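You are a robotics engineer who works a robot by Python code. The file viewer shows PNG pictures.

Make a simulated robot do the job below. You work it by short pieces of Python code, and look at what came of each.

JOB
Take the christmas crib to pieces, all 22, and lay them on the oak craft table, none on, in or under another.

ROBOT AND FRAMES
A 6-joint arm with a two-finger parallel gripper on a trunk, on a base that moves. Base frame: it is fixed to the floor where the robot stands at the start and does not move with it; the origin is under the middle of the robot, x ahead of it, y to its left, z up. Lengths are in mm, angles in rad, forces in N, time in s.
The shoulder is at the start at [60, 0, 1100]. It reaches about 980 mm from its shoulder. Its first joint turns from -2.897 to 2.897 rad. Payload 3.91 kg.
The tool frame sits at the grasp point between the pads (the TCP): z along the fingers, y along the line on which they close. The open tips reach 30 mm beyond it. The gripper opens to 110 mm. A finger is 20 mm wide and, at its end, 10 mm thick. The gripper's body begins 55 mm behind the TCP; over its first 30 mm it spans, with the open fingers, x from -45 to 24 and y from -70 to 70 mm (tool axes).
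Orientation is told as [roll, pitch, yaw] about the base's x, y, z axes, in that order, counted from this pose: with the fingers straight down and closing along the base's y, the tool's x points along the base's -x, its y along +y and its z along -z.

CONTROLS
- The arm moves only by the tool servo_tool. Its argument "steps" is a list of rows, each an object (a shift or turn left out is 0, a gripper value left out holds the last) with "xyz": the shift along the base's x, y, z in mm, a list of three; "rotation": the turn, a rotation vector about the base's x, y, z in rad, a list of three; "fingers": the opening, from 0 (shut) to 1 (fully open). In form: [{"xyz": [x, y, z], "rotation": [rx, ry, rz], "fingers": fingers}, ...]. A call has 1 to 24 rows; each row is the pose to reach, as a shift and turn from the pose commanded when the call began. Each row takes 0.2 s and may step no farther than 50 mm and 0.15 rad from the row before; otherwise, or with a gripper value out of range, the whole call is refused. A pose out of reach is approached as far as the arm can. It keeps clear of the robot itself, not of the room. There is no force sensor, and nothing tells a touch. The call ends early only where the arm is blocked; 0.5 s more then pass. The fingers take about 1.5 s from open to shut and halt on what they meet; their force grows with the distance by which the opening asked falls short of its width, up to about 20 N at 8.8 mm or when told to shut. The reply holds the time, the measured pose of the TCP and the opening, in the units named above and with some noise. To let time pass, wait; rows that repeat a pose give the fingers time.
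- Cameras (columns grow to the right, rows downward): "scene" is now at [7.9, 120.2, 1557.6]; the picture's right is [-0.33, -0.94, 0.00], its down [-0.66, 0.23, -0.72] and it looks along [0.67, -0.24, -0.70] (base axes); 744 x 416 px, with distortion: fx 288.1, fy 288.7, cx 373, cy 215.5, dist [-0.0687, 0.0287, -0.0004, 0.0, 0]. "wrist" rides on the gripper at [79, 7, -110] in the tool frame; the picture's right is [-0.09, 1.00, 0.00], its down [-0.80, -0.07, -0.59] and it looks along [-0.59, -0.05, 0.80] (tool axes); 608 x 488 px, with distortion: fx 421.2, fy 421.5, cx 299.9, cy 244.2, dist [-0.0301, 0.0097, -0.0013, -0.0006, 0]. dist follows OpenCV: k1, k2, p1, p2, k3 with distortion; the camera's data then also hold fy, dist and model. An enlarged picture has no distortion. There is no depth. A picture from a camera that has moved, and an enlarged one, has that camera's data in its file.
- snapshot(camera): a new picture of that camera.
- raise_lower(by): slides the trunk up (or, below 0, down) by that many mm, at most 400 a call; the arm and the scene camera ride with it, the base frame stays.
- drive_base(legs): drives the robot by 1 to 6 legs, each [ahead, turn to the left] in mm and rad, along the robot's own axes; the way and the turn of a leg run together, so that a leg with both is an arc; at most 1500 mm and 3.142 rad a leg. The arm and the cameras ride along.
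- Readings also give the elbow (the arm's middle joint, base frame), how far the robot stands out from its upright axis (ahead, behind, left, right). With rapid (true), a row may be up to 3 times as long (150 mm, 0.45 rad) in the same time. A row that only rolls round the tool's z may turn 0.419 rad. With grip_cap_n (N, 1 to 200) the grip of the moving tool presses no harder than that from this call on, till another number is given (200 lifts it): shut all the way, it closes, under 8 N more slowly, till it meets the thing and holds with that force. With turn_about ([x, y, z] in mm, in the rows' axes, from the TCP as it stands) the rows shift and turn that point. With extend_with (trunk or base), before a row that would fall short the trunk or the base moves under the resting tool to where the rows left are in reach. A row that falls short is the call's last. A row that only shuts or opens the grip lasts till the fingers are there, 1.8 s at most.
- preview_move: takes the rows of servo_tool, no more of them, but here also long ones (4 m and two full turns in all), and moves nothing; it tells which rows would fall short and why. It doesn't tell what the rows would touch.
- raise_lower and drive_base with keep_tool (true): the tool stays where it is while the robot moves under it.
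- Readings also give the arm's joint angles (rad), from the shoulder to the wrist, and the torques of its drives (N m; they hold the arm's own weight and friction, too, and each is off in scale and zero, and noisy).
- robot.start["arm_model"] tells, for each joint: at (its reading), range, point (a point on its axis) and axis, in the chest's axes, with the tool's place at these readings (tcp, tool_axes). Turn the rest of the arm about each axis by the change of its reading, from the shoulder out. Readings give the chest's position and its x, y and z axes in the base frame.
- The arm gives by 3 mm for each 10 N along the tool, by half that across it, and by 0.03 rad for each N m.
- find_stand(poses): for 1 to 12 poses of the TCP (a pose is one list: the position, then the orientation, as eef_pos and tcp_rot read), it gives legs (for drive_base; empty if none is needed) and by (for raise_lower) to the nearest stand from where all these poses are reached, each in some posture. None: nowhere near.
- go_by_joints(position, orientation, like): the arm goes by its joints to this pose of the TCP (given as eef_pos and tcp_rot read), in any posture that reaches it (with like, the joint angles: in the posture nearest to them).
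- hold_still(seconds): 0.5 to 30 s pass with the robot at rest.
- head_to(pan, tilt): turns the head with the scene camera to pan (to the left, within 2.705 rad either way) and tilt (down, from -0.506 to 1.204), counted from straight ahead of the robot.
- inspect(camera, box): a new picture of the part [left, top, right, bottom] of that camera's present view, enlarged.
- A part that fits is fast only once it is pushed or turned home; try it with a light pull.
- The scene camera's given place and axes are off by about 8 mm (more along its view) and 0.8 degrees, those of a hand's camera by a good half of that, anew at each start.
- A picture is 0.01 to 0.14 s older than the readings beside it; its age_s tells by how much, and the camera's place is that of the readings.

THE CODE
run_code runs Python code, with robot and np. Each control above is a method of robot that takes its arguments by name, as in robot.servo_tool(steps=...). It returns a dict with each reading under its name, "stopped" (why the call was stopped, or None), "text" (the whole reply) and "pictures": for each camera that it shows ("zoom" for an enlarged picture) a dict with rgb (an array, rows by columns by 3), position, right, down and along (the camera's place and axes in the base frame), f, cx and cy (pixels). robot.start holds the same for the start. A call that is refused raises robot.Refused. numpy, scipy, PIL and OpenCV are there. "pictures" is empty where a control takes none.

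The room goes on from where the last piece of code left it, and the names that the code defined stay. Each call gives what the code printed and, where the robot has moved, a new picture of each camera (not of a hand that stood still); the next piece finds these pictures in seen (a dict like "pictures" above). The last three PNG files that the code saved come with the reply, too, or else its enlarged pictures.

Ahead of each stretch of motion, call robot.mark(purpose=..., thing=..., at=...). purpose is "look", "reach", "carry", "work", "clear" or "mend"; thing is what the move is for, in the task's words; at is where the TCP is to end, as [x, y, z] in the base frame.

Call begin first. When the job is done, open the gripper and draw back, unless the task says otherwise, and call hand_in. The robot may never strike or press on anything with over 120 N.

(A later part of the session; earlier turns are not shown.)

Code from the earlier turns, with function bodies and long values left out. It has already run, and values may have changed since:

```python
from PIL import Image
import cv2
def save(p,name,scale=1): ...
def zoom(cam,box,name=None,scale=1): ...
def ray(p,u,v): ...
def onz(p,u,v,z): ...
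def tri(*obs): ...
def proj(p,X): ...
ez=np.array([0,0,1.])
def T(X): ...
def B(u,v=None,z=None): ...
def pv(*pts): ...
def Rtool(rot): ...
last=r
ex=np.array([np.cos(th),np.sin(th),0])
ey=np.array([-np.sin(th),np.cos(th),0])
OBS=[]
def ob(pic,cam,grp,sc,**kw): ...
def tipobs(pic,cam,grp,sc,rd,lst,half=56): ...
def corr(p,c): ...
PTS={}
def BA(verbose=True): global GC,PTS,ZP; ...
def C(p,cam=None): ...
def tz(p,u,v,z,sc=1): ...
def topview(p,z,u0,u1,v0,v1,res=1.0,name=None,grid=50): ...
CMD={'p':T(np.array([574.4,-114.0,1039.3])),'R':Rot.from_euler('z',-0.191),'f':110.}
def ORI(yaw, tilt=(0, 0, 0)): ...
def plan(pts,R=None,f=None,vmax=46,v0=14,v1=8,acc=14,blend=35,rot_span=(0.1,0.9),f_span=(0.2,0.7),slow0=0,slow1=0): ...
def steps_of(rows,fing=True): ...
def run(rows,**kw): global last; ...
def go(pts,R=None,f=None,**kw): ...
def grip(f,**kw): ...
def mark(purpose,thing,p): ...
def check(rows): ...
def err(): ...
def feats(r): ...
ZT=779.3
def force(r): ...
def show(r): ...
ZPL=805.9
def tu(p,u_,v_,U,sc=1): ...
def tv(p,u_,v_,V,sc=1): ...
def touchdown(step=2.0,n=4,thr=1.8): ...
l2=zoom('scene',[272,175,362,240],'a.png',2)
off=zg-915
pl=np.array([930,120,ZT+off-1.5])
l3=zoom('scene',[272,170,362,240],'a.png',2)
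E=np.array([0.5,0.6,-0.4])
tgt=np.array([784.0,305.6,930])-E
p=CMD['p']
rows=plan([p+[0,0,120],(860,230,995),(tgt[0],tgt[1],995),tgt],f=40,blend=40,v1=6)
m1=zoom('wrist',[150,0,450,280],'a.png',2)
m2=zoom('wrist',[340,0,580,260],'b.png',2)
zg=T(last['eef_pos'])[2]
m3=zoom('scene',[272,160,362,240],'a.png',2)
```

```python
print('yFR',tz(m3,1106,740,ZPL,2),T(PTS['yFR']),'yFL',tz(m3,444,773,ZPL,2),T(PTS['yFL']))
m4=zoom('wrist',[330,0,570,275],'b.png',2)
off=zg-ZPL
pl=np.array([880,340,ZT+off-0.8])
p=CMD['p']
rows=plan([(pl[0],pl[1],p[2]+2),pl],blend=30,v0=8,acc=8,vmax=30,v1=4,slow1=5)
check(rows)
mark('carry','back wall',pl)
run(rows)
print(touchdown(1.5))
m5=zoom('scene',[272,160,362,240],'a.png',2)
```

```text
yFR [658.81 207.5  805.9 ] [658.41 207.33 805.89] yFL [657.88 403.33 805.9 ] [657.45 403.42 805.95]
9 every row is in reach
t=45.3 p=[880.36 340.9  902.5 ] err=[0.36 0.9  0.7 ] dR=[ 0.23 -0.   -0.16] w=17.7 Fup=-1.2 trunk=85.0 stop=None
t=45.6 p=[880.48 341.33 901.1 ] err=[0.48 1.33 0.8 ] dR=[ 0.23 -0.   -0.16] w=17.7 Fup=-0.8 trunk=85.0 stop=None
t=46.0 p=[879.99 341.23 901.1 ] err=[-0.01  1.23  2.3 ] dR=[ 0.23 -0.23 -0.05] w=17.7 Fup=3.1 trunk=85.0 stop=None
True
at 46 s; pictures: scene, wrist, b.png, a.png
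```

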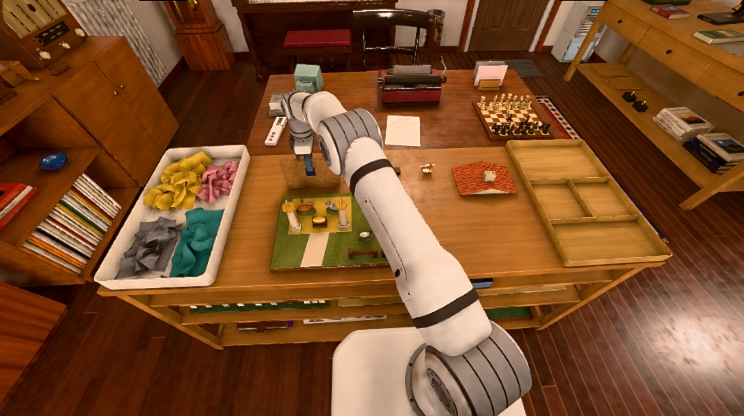

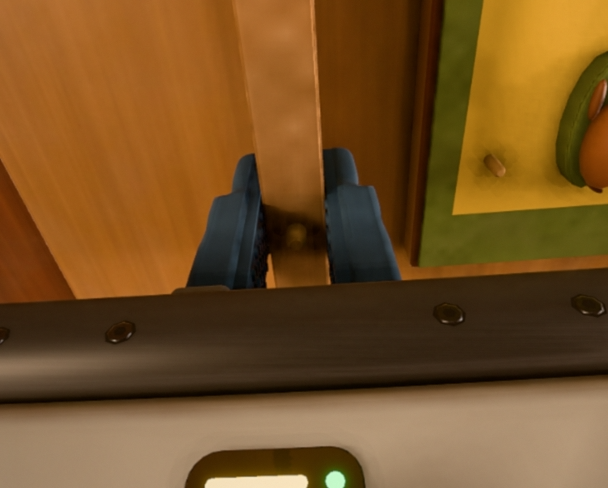

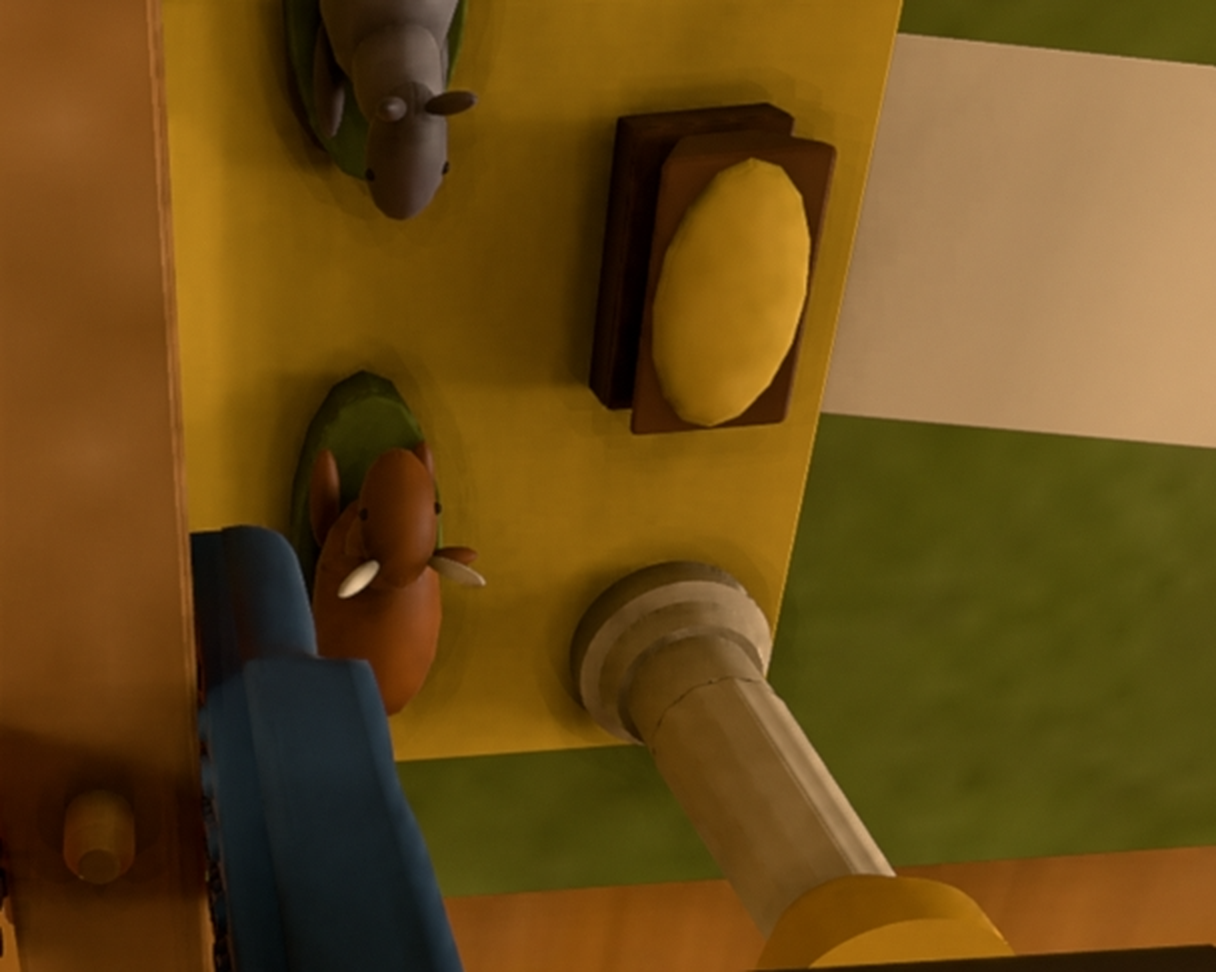

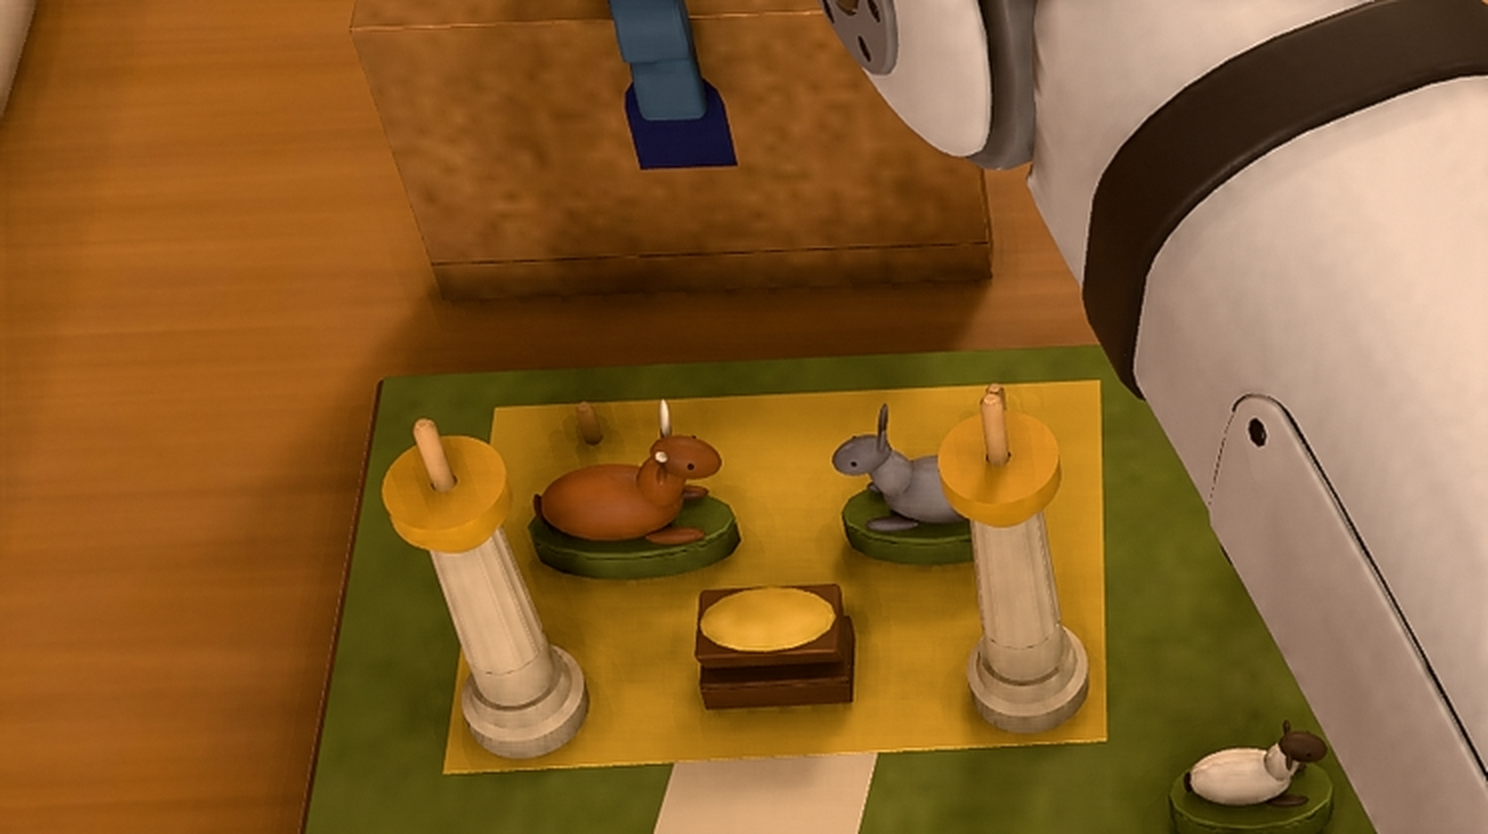

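```python
n1=zoom('scene',[275,192,315,236],'a.png',2)
ob(m4,'w','w7',2,pathL=(821,412),pathR=(898,34),mtFR=(837,147),mtFL=(785,422),mtBL=(631,433),mangFR=(767,102),oxeye=(437,509),dkeye=(445,169),oxhornB=(340,597),dkearF=(476,99))
ob(m2,'w','w6',2,pathL=(887,507),pathR=(993,69),mtFR=(929,208),mtFL=(856,527),mtBL=(674,540),mangFR=(837,151),oxeye=(448,633),dkeye=(465,238))
ob(l3,'s','s5',2,mtFR=(857,616),mtFL=(688,623),mtBL=(694,556),mangFR=(867,683),oxeye=(683,413),dkeye=(869,411),oxhornB=(651,338),pathL=(665,753),pathR=(897,741),yFL=(400,766),yFR=(1158,726))
OBS[:]=[o for o in OBS if o[0]!='dkearF']
BA(['mtFR','mtFL','mtBL','mangFR','mangFL','oxeye','dkeye','oxhornB','yFR','yFL','gFR','gBR','gFL','wellFL','wellFR','wroofFL','wroofFR','f1FR','f1BR','f2FL','f2BL','f3FR','f3BR','f4FL','palmtop'])
```

```text
cal s [ 1.43  2.59 -1.82] [ 0.23 -0.05  0.09] w [-0.04  4.84  5.74] [ 0.1   0.42 -0.37] S [ 1.22 -0.4   0.  ] zp 806.4566243250084 +- 1.3384192239338077 rms 0.3439223299054285
dkeye [734.55 281.05 847.62] [0.55 0.61 1.61]
f1BR [575.37  38.63 844.29] [0.75 0.54 1.62]
f1FR [562.05  38.6  844.5 ] [0.71 0.54 1.55]
f2BL [574.89 121.42 843.95] [0.72 0.51 1.55]
f2FL [561.43 121.32 843.82] [0.67 0.5  1.52]
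f3BR [574.72 133.84 844.35] [0.71 0.51 1.54]
f3FR [561.38 133.24 844.04] [0.66 0.48 1.47]
f4FL [560.55 215.8  844.44] [1.33 0.58 2.15]
gBR [815.97  30.55 806.42] [1.41 0.93 1.43]
gFL [542.46 440.73 806.48] [0.88 0.92 1.43]
gFR [544.02  29.24 806.41] [0.8  0.71 1.43]
mangFL [675.92 328.08 806.46] [1.17 0.88 1.43]
mangFR [675.63 284.3  806.55] [0.58 0.55 1.35]
mtBL [699.47 326.74 833.78] [0.59 0.75 1.53]
mtFL [675.92 325.86 836.28] [0.62 0.72 1.45]
mtFR [676.25 285.06 836.26] [0.63 0.59 1.44]
oxeye [733.85 329.58 851.02] [0.56 0.81 1.56]
oxhornB [750.4  337.49 862.65] [0.63 0.89 1.64]
palmtop [786.82 143.61 939.06] [7.03 1.64 6.59]
wellFL [700.95 106.93 839.2 ] [1.68 0.65 2.55]
wellFR [701.08  48.71 839.22] [2.07 0.71 3.16]
wroofFL [707.83 109.3  888.94] [1.63 0.6  2.15]
wroofFR [706.84  46.47 890.51] [2.13 0.65 2.8 ]
yFL [656.48 404.27 806.57] [0.77 0.84 1.4 ]
yFR [657.88 207.93 806.39] [0.77 0.58 1.44]
at 46 s; pictures: a.png
```

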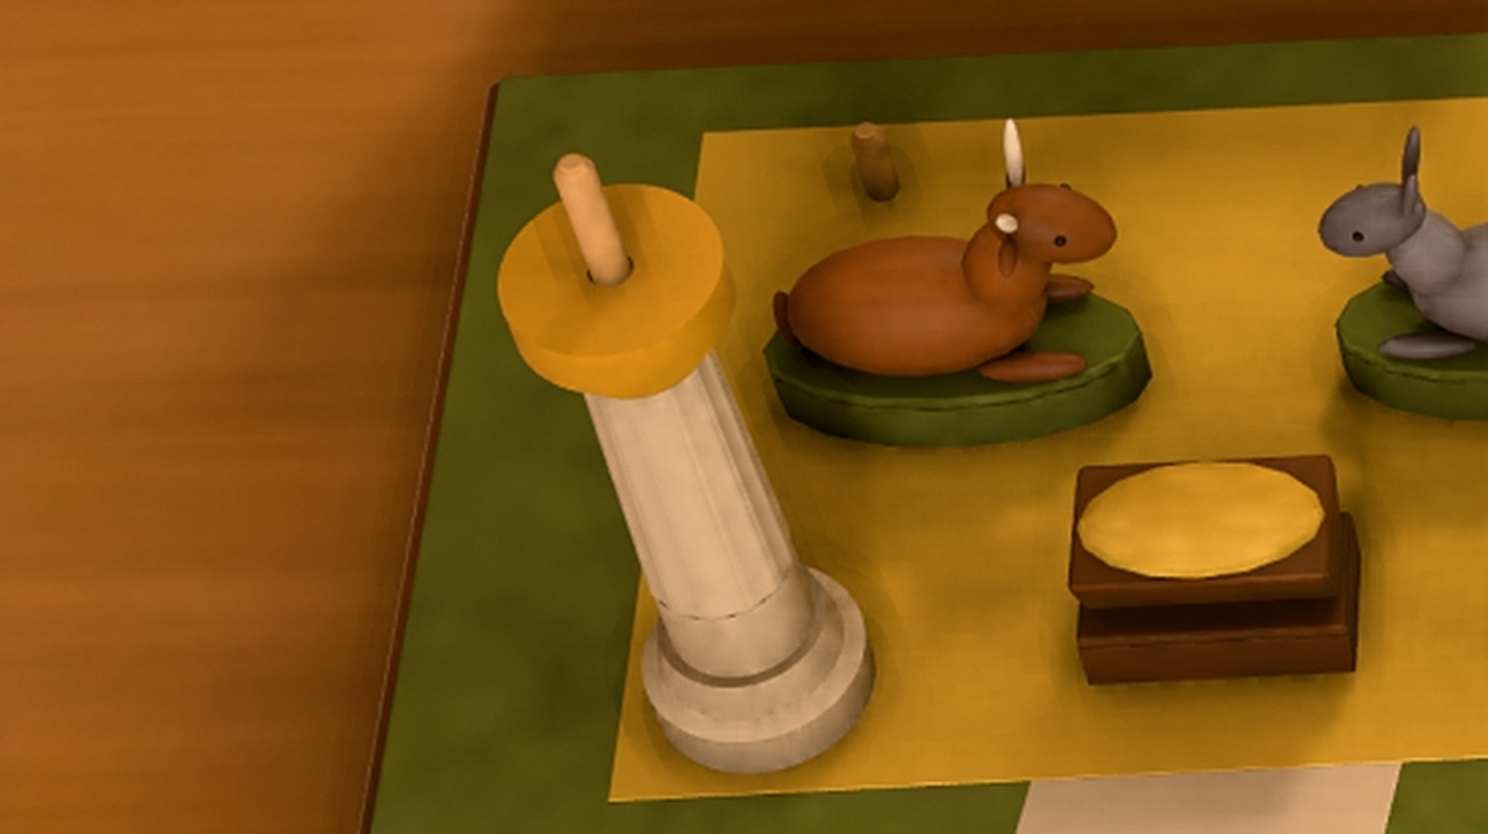

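```python
ZPL=807.0
def overlay(p,curves,name,sc=2):
    im=np.array(Image.fromarray(p['rgb']).resize((int(p['rgb'].shape[1]*sc),int(p['rgb'].shape[0]*sc)),Image.LANCZOS))
    q=C(p)
    for c in curves:
        c=np.array(c,float);X=c[:,:1]*ex+c[:,1:2]*ey+c[:,2:]*ez
        uv=(proj(q,X)+.5)*sc-.5
        cv2.polylines(im,[np.round(uv*16).astype(np.int32)],False,(0,255,255),1,cv2.LINE_AA,4)
    Image.fromarray(im).save(name)
def circ(u,v,z,r,r2=None):
    t=np.linspace(0,2*np.pi,60);return np.stack([u+r*np.cos(t),v+(r2 or r)*np.sin(t),z+0*t],1)
def rect(u0,u1,v0,v1,z): return [(u0,v0,z),(u0,v1,z),(u1,v1,z),(u1,v0,z),(u0,v0,z)]
c=tz(n1,610,270,916.3,2);print(c,tz(n1,498,287,916.3,2),tz(n1,724,252,916.3,2),tz(l3,1034,403,916.3,2))
U=c[0]
print('cap bottom',tu(n1,628,398,U-17.5,2),'seam',tu(n1,712,617,U-12,2),'shaft foot',tu(n1,738,678,U-12,2),'plinth top',tu(n1,738,686,U-13.5,2),'plinth rim',tu(n1,745,741,U-18,2),'foot',tu(n1,750,772,U-18,2),'pegtop',tu(n1,571,165,U,2))
cs=[circ(U,c[1],916.3,17.5),circ(U,c[1],904.3,17.5),circ(U,c[1],ZPL,18),circ(U,c[1],ZPL+10,18),circ(U,c[1],ZPL+18,13.5),circ(U,c[1],ZPL+36,12)]
overlay(n1,cs,'a.png')
overlay(m4,cs,'b.png')
```

```text
[677.54 380.38 916.3 ] [675.19 396.58 916.3 ] [680.08 363.82 916.3 ] [678.21 230.49 916.3 ]
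cap bottom [660.04 377.62 907.59] seam [665.54 380.06 843.83] shaft foot [665.54 379.68 826.84] plinth top [664.04 379.54 826.74] plinth rim [659.54 379.91 817.67] foot [659.54 381.04 808.75] pegtop [677.54 380.25 940.55]
at 46 s; pictures: a.png, b.png
```

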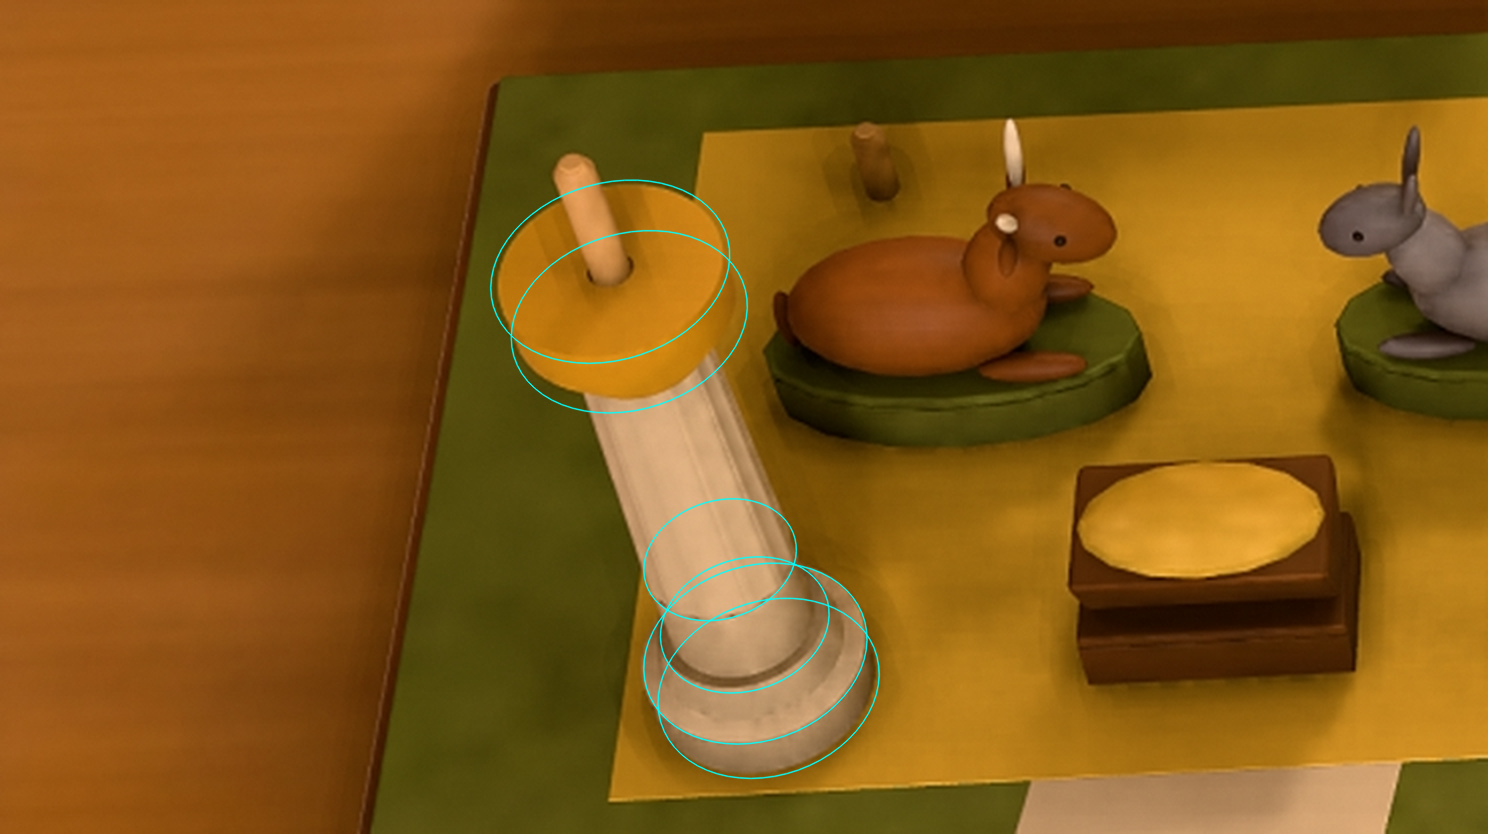

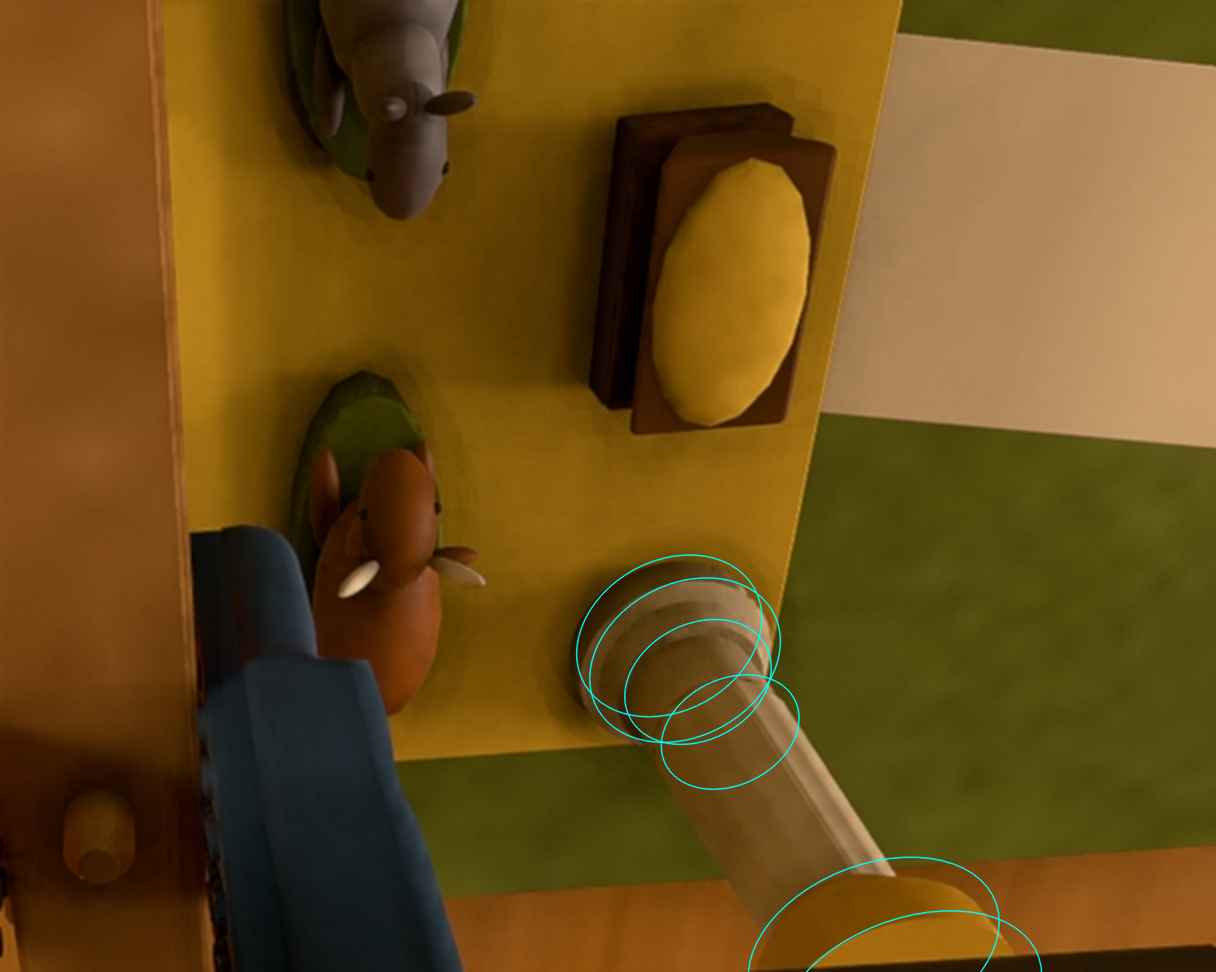

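```python
def release(thing,f):
    mark('clear',thing,CMD['p']+[0,0,60]); grip(f)
def reach(thing,tgt,via,f,R=None,**kw):
    tgt=np.array(tgt,float)-E
    pts=[np.array(v,float) for v in via]+[tgt]
    a=dict(blend=40,v1=6);a.update(kw)
    rows=plan(pts,R=R,f=f,**a)
    t=robot.preview_move(steps=steps_of(rows[-24:]))['text']
    assert 'every row' in t,t
    mark('reach',thing,tgt+E); run(rows)
E=np.array([0.4,0.6,-0.3])
release('back wall',42)
p=CMD['p']
reach('left capital',(679,381.3,938.6),[p+[0,0,90],(678.6,380.7,992)],f=54,blend=30)
o1=zoom('wrist',[170,50,430,280],'a.png',2)
```

```text
t=47.4 p=[880.66 341.47 898.4 ] err=[ 0.66  1.47 -0.4 ] dR=[ 0.11  0.29 -0.05] w=41.7 Fup=-0.3 trunk=85.0 stop=None
t=50.0 p=[680.72 379.29 937.7 ] err=[ 2.12 -1.41 -1.2 ] dR=[ 0.06  0.11 -0.1 ] w=53.7 Fup=-0.5 trunk=85.0 stop=None
at 50 s; pictures: scene, wrist, a.png
```

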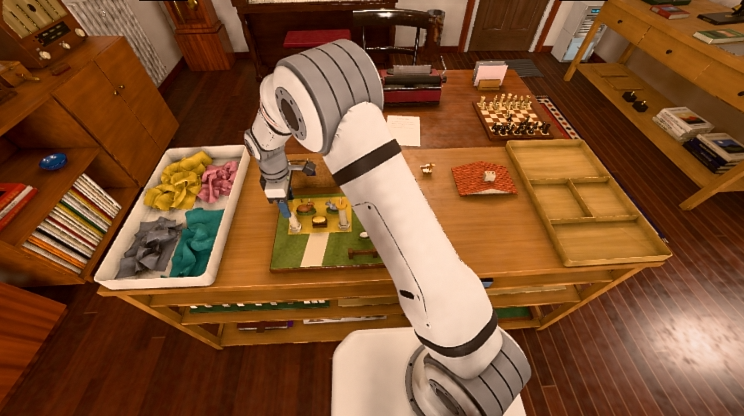

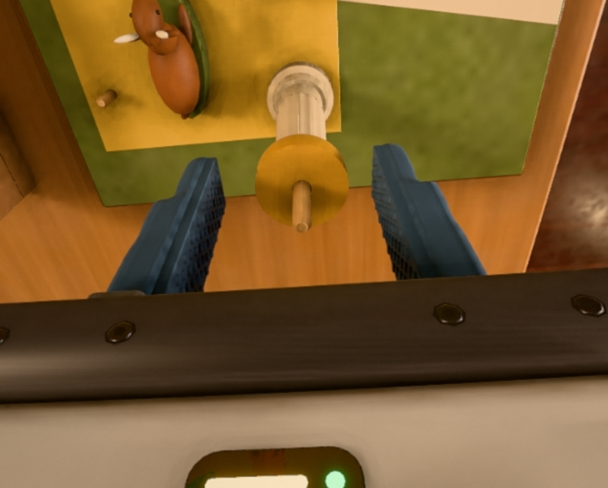

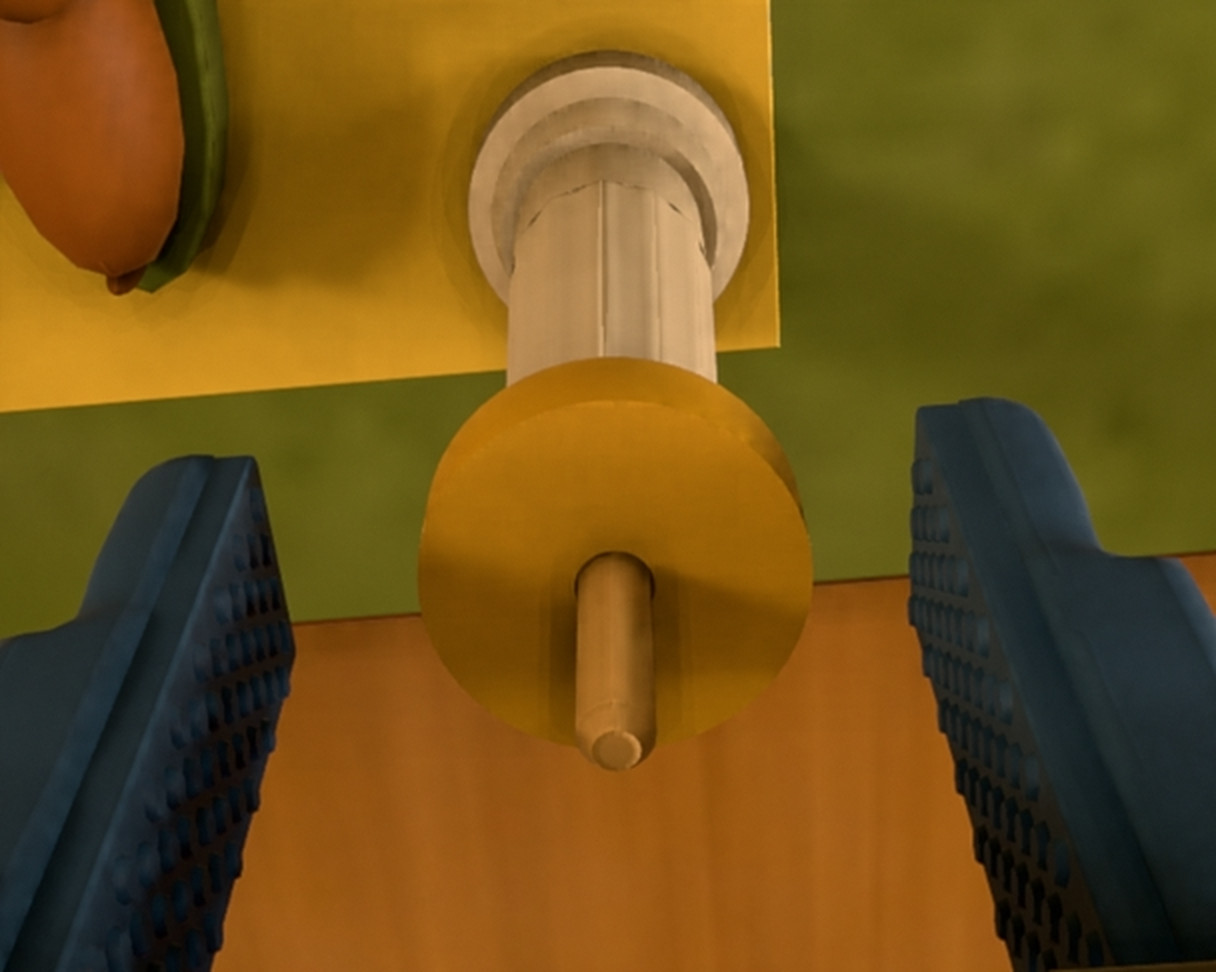

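```python
ob(o1,'w','w8',2,yFL=(780,346),capL=(614,584),pinL=(616,748)); ob(n1,'s','s7',2,capL=(610,270),pinL=(571,165),yFL=(610,801))
cL=T(tri((C(o1),614/2,584/2),(C(n1),305,135))[0]);print(cL,T(tri((C(o1),308,374),(C(n1),285.5,82.5))[0]),tz(o1,614,584,916.3,2))
def here(): return T(last['eef_pos'])
def close_at(uv,f1,dz=0):
    # shift the hand onto (u,v) while the fingers start to close, then shut
    d=np.r_[np.array(uv)-here()[:2],dz]
    rows=[]
    if np.linalg.norm(d)>0.8: rows.append((CMD['p']+d,CMD['R'],f1))
    rows.append((CMD['p']+(d if rows else 0),CMD['R'],0))
    run(rows); return here()[2]
def pull(thing,h,slow=12):
    mark('work',thing+': pull it off its peg',CMD['p']+[0,0,h])
    go([CMD['p']+[0,0,h]],v0=3.5,slow0=slow,vmax=16,v1=10)
zg=close_at(cL[:2],44,0.6)
pull('left capital',46,slow=7)
o2=zoom('scene',[262,170,332,240],'a.png',2)
```

```text
[679.28 381.01 914.05] [679.23 380.93 938.52] [679.22 379.69 916.3 ]
t=50.9 p=[677.39 383.33 937.9 ] err=[ 0.23  0.9  -1.6 ] dR=[ 0.06  0.11 -0.1 ] w=32.1 Fup=0.7 trunk=85.0 stop=None
t=52.3 p=[677.36 384.04 985.  ] err=[ 0.2   1.61 -0.5 ] dR=[ 0.06  0.11 -0.1 ] w=32.0 Fup=-0.6 trunk=85.0 stop=None
at 52 s; pictures: scene, wrist, a.png
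```

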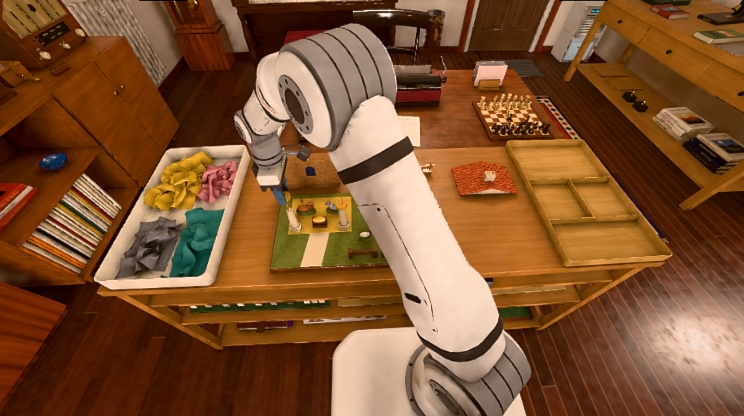

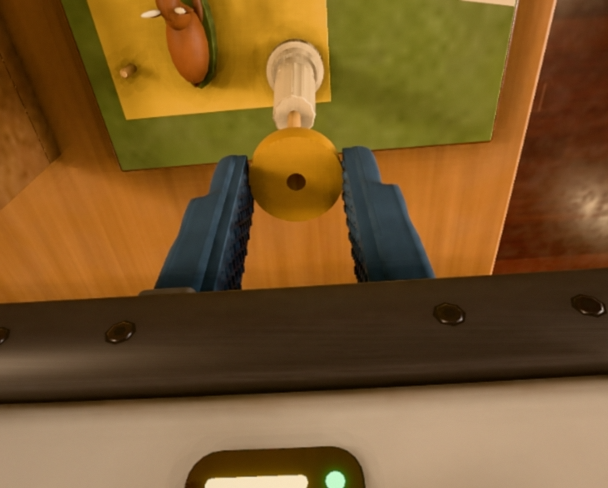

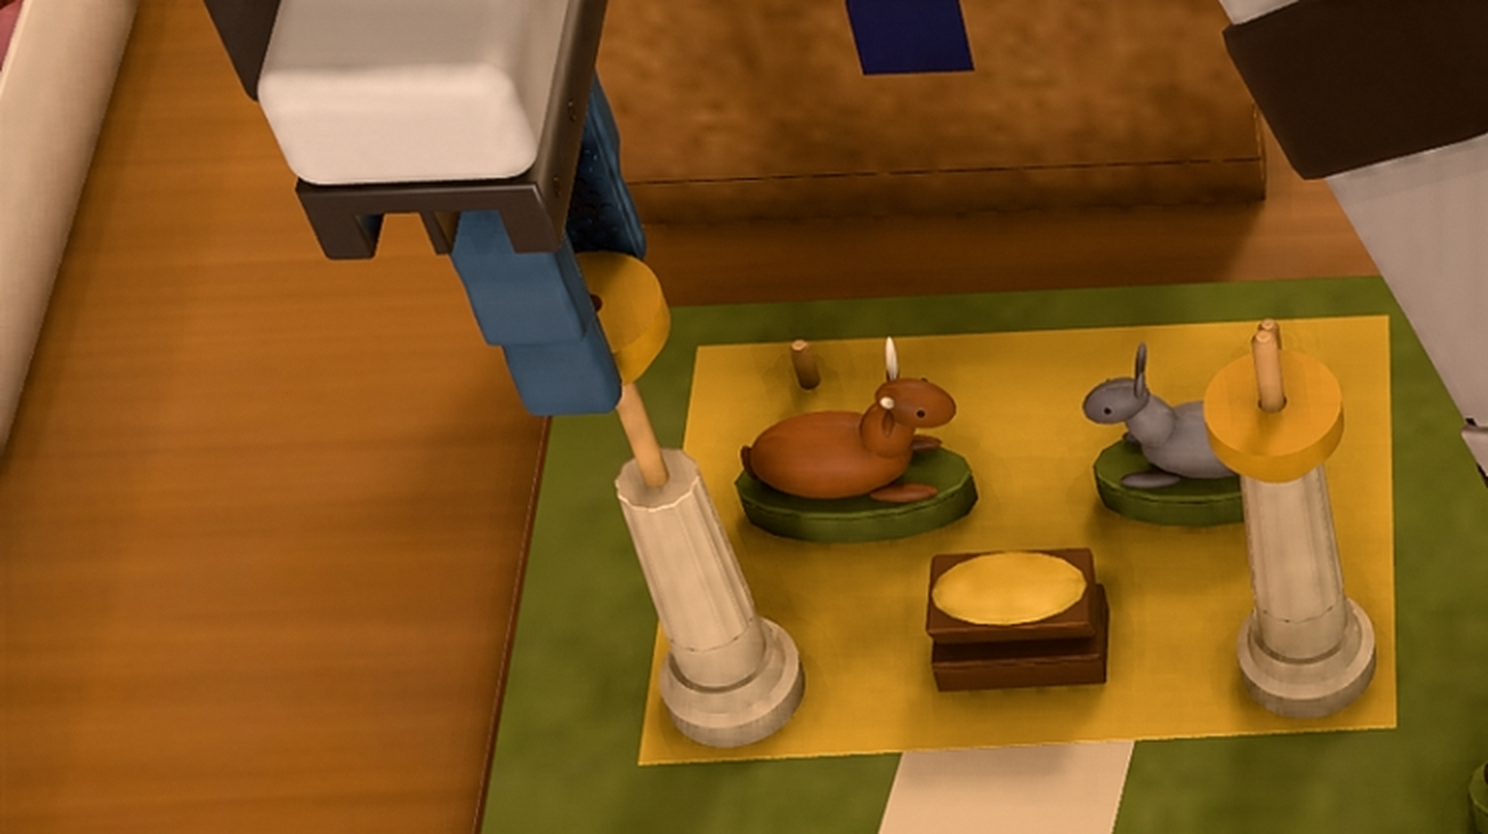

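```python
ct=tu(o2,656,480,679.2,2);print('column top',ct)
def carry(thing,pl,via,R=None,**kw):
    pl=np.array(pl,float)
    a=dict(blend=40,v0=12,acc=12,vmax=45,v1=4,slow1=4);a.update(kw)
    rows=plan([np.array(v,float) for v in via]+[pl],R=R,**a)
    t=robot.preview_move(steps=steps_of(rows[-24:]))['text']
    assert 'every row' in t,t
    mark('carry',thing,pl); run(rows)
    ok=touchdown(1.5,thr=1.5); print('down',ok,'z',here()[2]); return ok
carry('left capital',(555,520,ZT+zg-ct[2]-1.5),[(655,420,990),(555,520,900)])
o3=zoom('scene',[225,215,325,275],'a.png',1.5)
```

```text
column top [679.2  381.38 896.05]
t=54.7 p=[554.7  521.44 820.1 ] err=[-0.3   1.44  0.45] dR=[ 0.06  0.11 -0.1 ] w=32.0 Fup=0.7 trunk=85.0 stop=None
t=55.1 p=[554.84 521.27 820.1 ] err=[-0.16  1.27  1.95] dR=[ 0.17  0.11 -0.1 ] w=32.0 Fup=6.9 trunk=85.0 stop=None
down True z 820.1
at 55 s; pictures: scene, wrist, a.png
```

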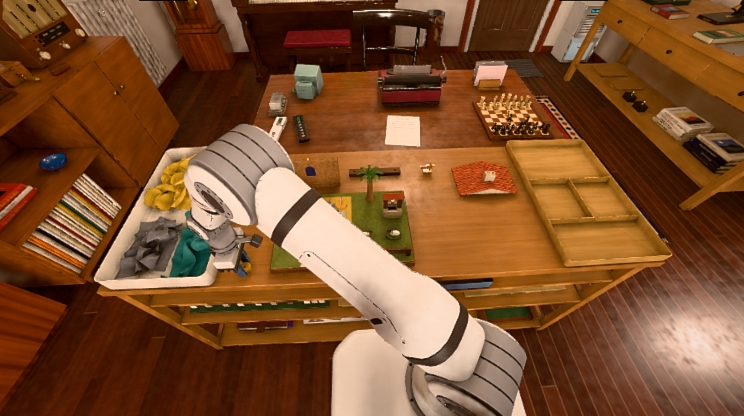

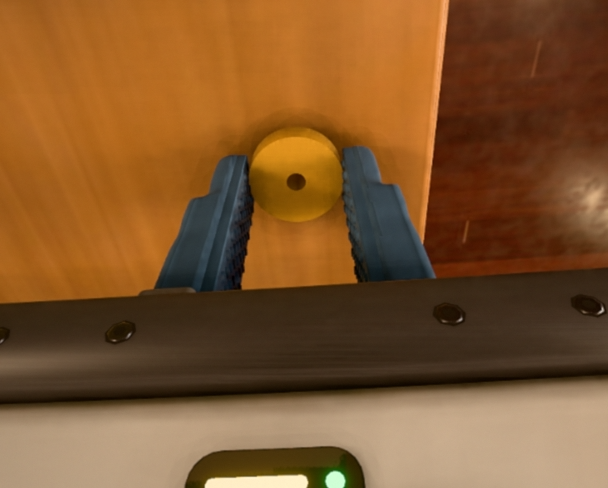

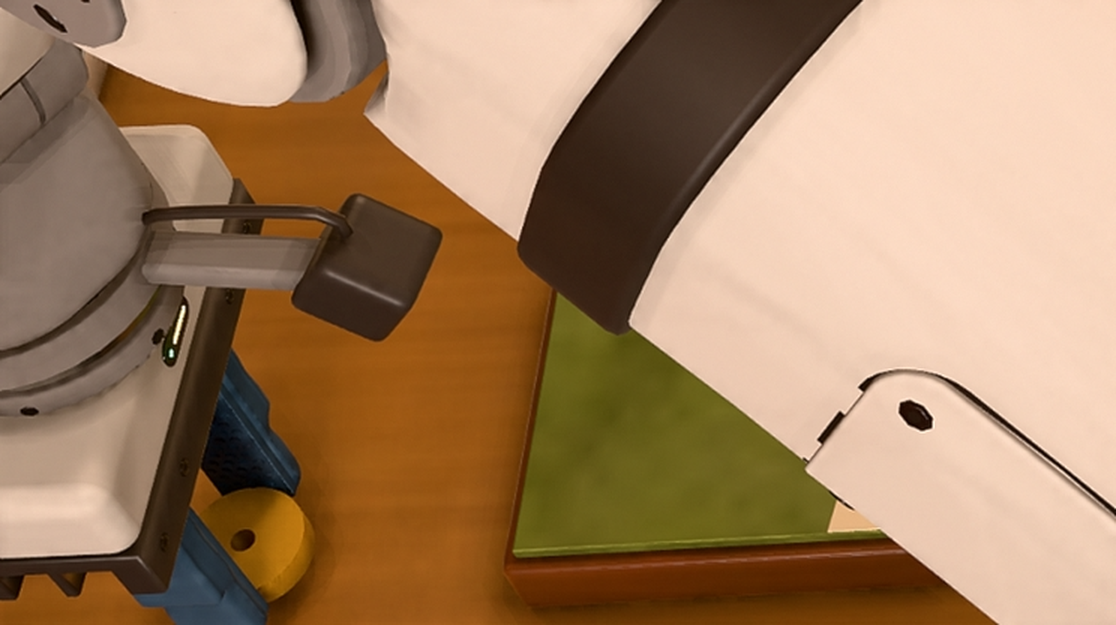

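```python
release('left capital',50)
p=CMD['p']
reach('left column',(679.2,381,899),[p+[0,0,55],(678.8,470,935)],f=46,blend=35)
p1=zoom('wrist',[170,50,430,280],'a.png',2)
```

```text
t=55.9 p=[553.75 520.55 818.6 ] err=[-1.25  0.55  0.45] dR=[ 0.17  0.11 -0.1 ] w=50.0 Fup=-0.1 trunk=85.0 stop=None
t=58.3 p=[678.14 381.03 899.5 ] err=[-0.66  0.63  0.2 ] dR=[ 0.11 -0.29 -0.16] w=45.9 Fup=-0.6 trunk=85.0 stop=None
at 58 s; pictures: scene, wrist, a.png
```

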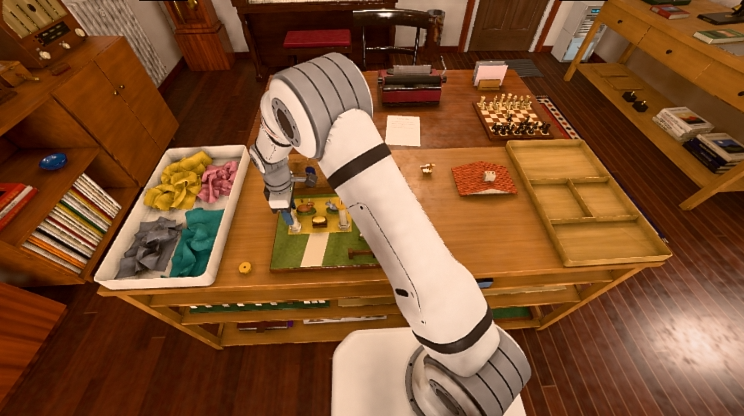

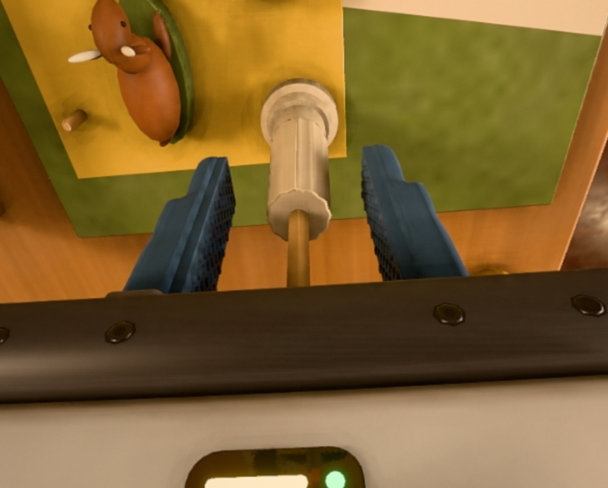

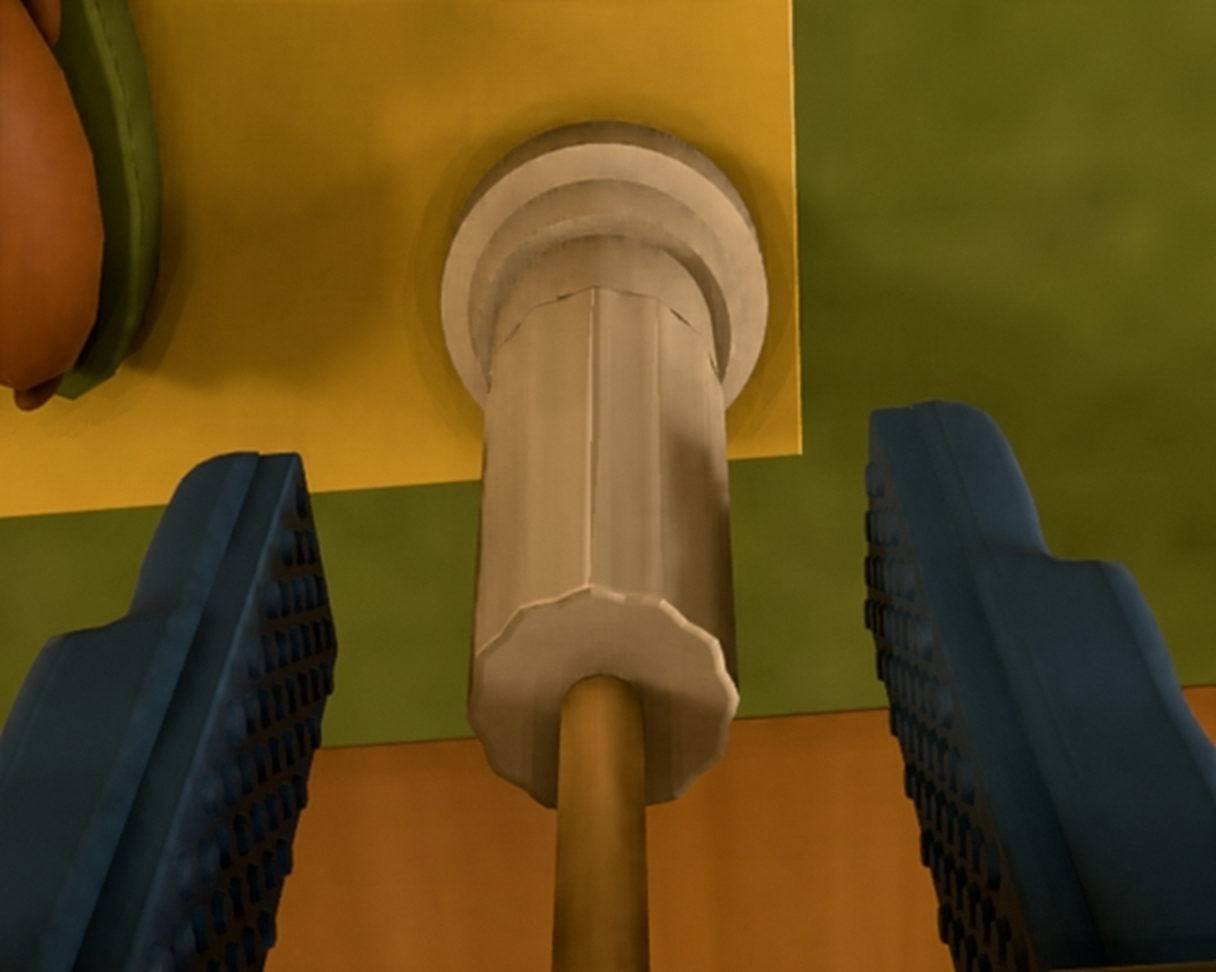

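```python
grip(0); zg=here()[2]
pull('left column',32)
p2=zoom('scene',[262,185,332,245],'a.png',2)
p3=zoom('wrist',[200,30,400,230],'b.png',1.5)
```

```text
t=59.3 p=[678.32 381.17 899.1 ] err=[-0.48  0.77 -0.2 ] dR=[-0.   -0.29 -0.16] w=20.0 Fup=-0.5 trunk=85.0 stop=None
t=60.9 p=[679.96 380.57 931.8 ] err=[1.16 0.17 0.5 ] dR=[ 0.11 -0.29 -0.16] w=20.0 Fup=-0.8 trunk=85.0 stop=None
at 61 s; pictures: scene, wrist, a.png, b.png
```

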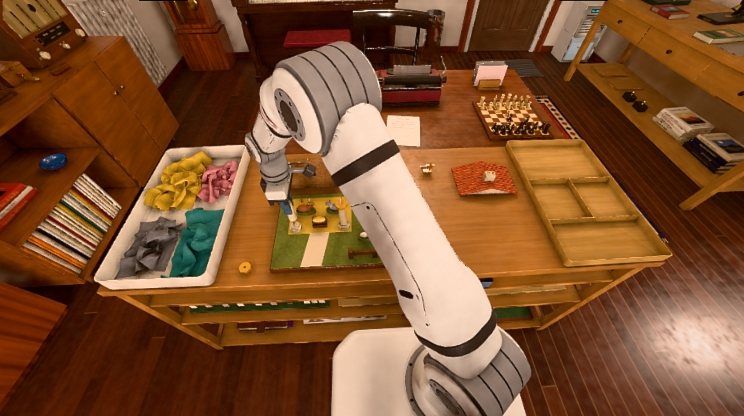

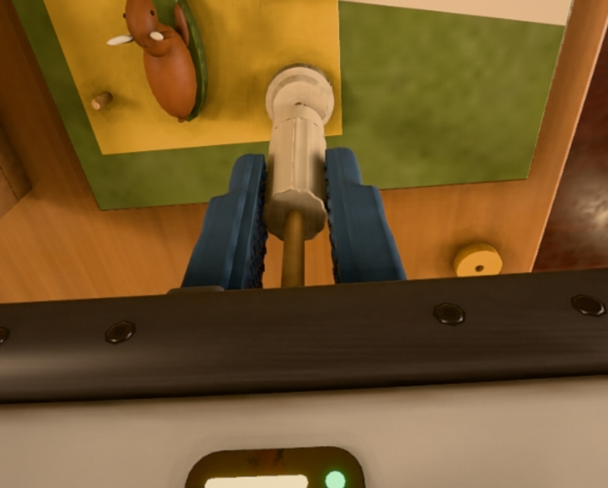

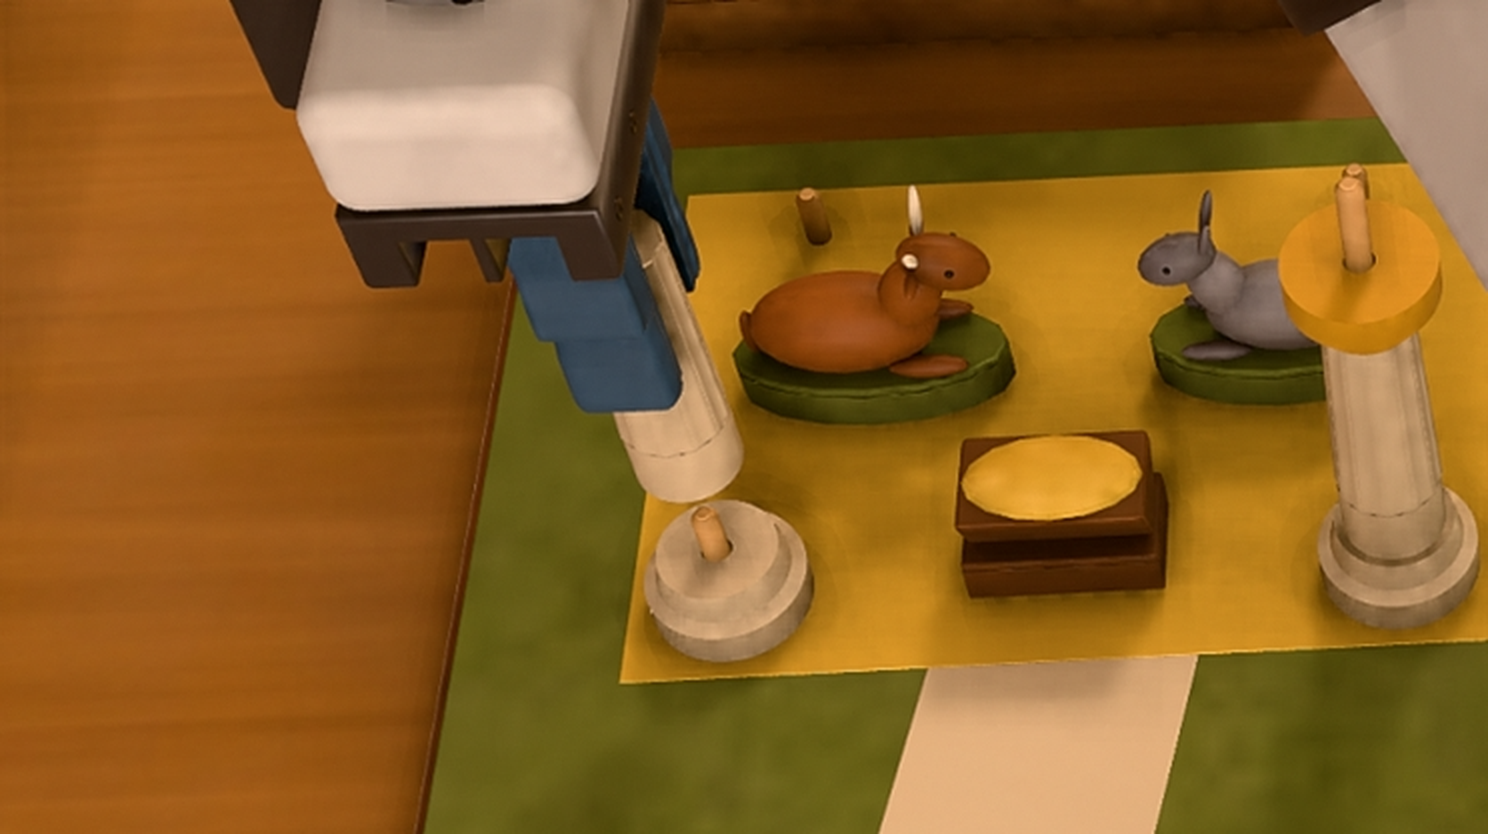

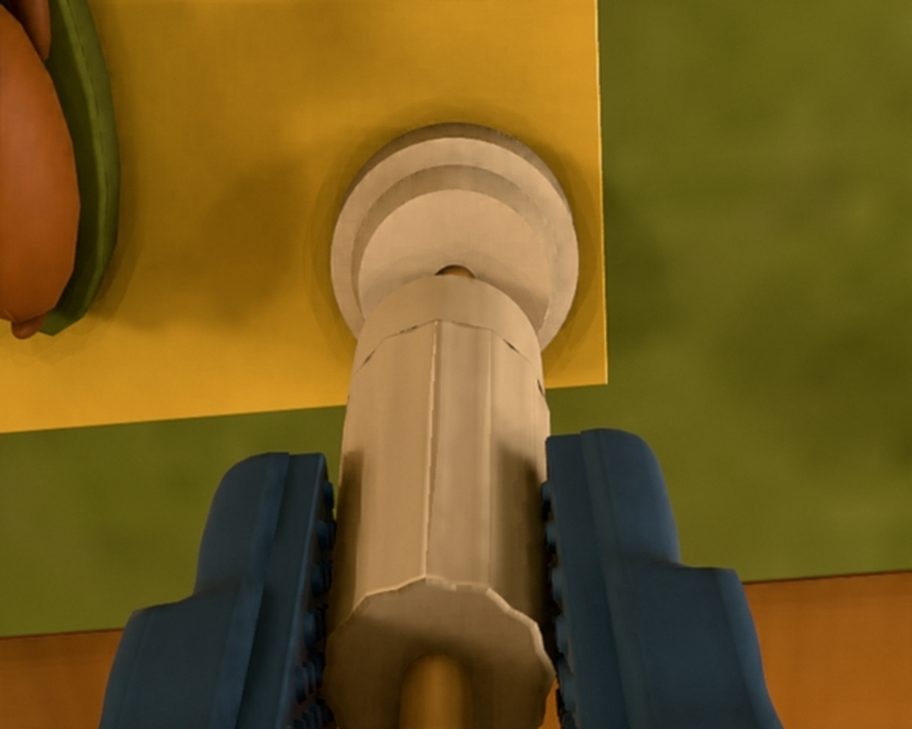

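```python
pt_=tu(p2,716,551,679.2,2);print('plinth top',pt_,'pin top',tu(p2,706,513,679.2,2))
carry('left column',(725,520,ZT+zg-pt_[2]-1.8),[(700,450,938),(725,520,925)],vmax=35,blend=30)
p4=zoom('wrist',[200,30,400,230],'b.png',1.5)
```

```text
plinth top [679.2  381.59 824.05] pin top [679.2  380.64 838.42]
t=63.2 p=[725.42 520.16 853.6 ] err=[0.42 0.16 1.05] dR=[-0.   -0.29 -0.16] w=20.0 Fup=0.5 trunk=85.0 stop=None
t=63.5 p=[725.32 520.14 853.6 ] err=[0.32 0.14 2.55] dR=[-0.   -0.29 -0.16] w=20.0 Fup=2.1 trunk=85.0 stop=None
down True z 853.6
at 64 s; pictures: scene, wrist, b.png
```

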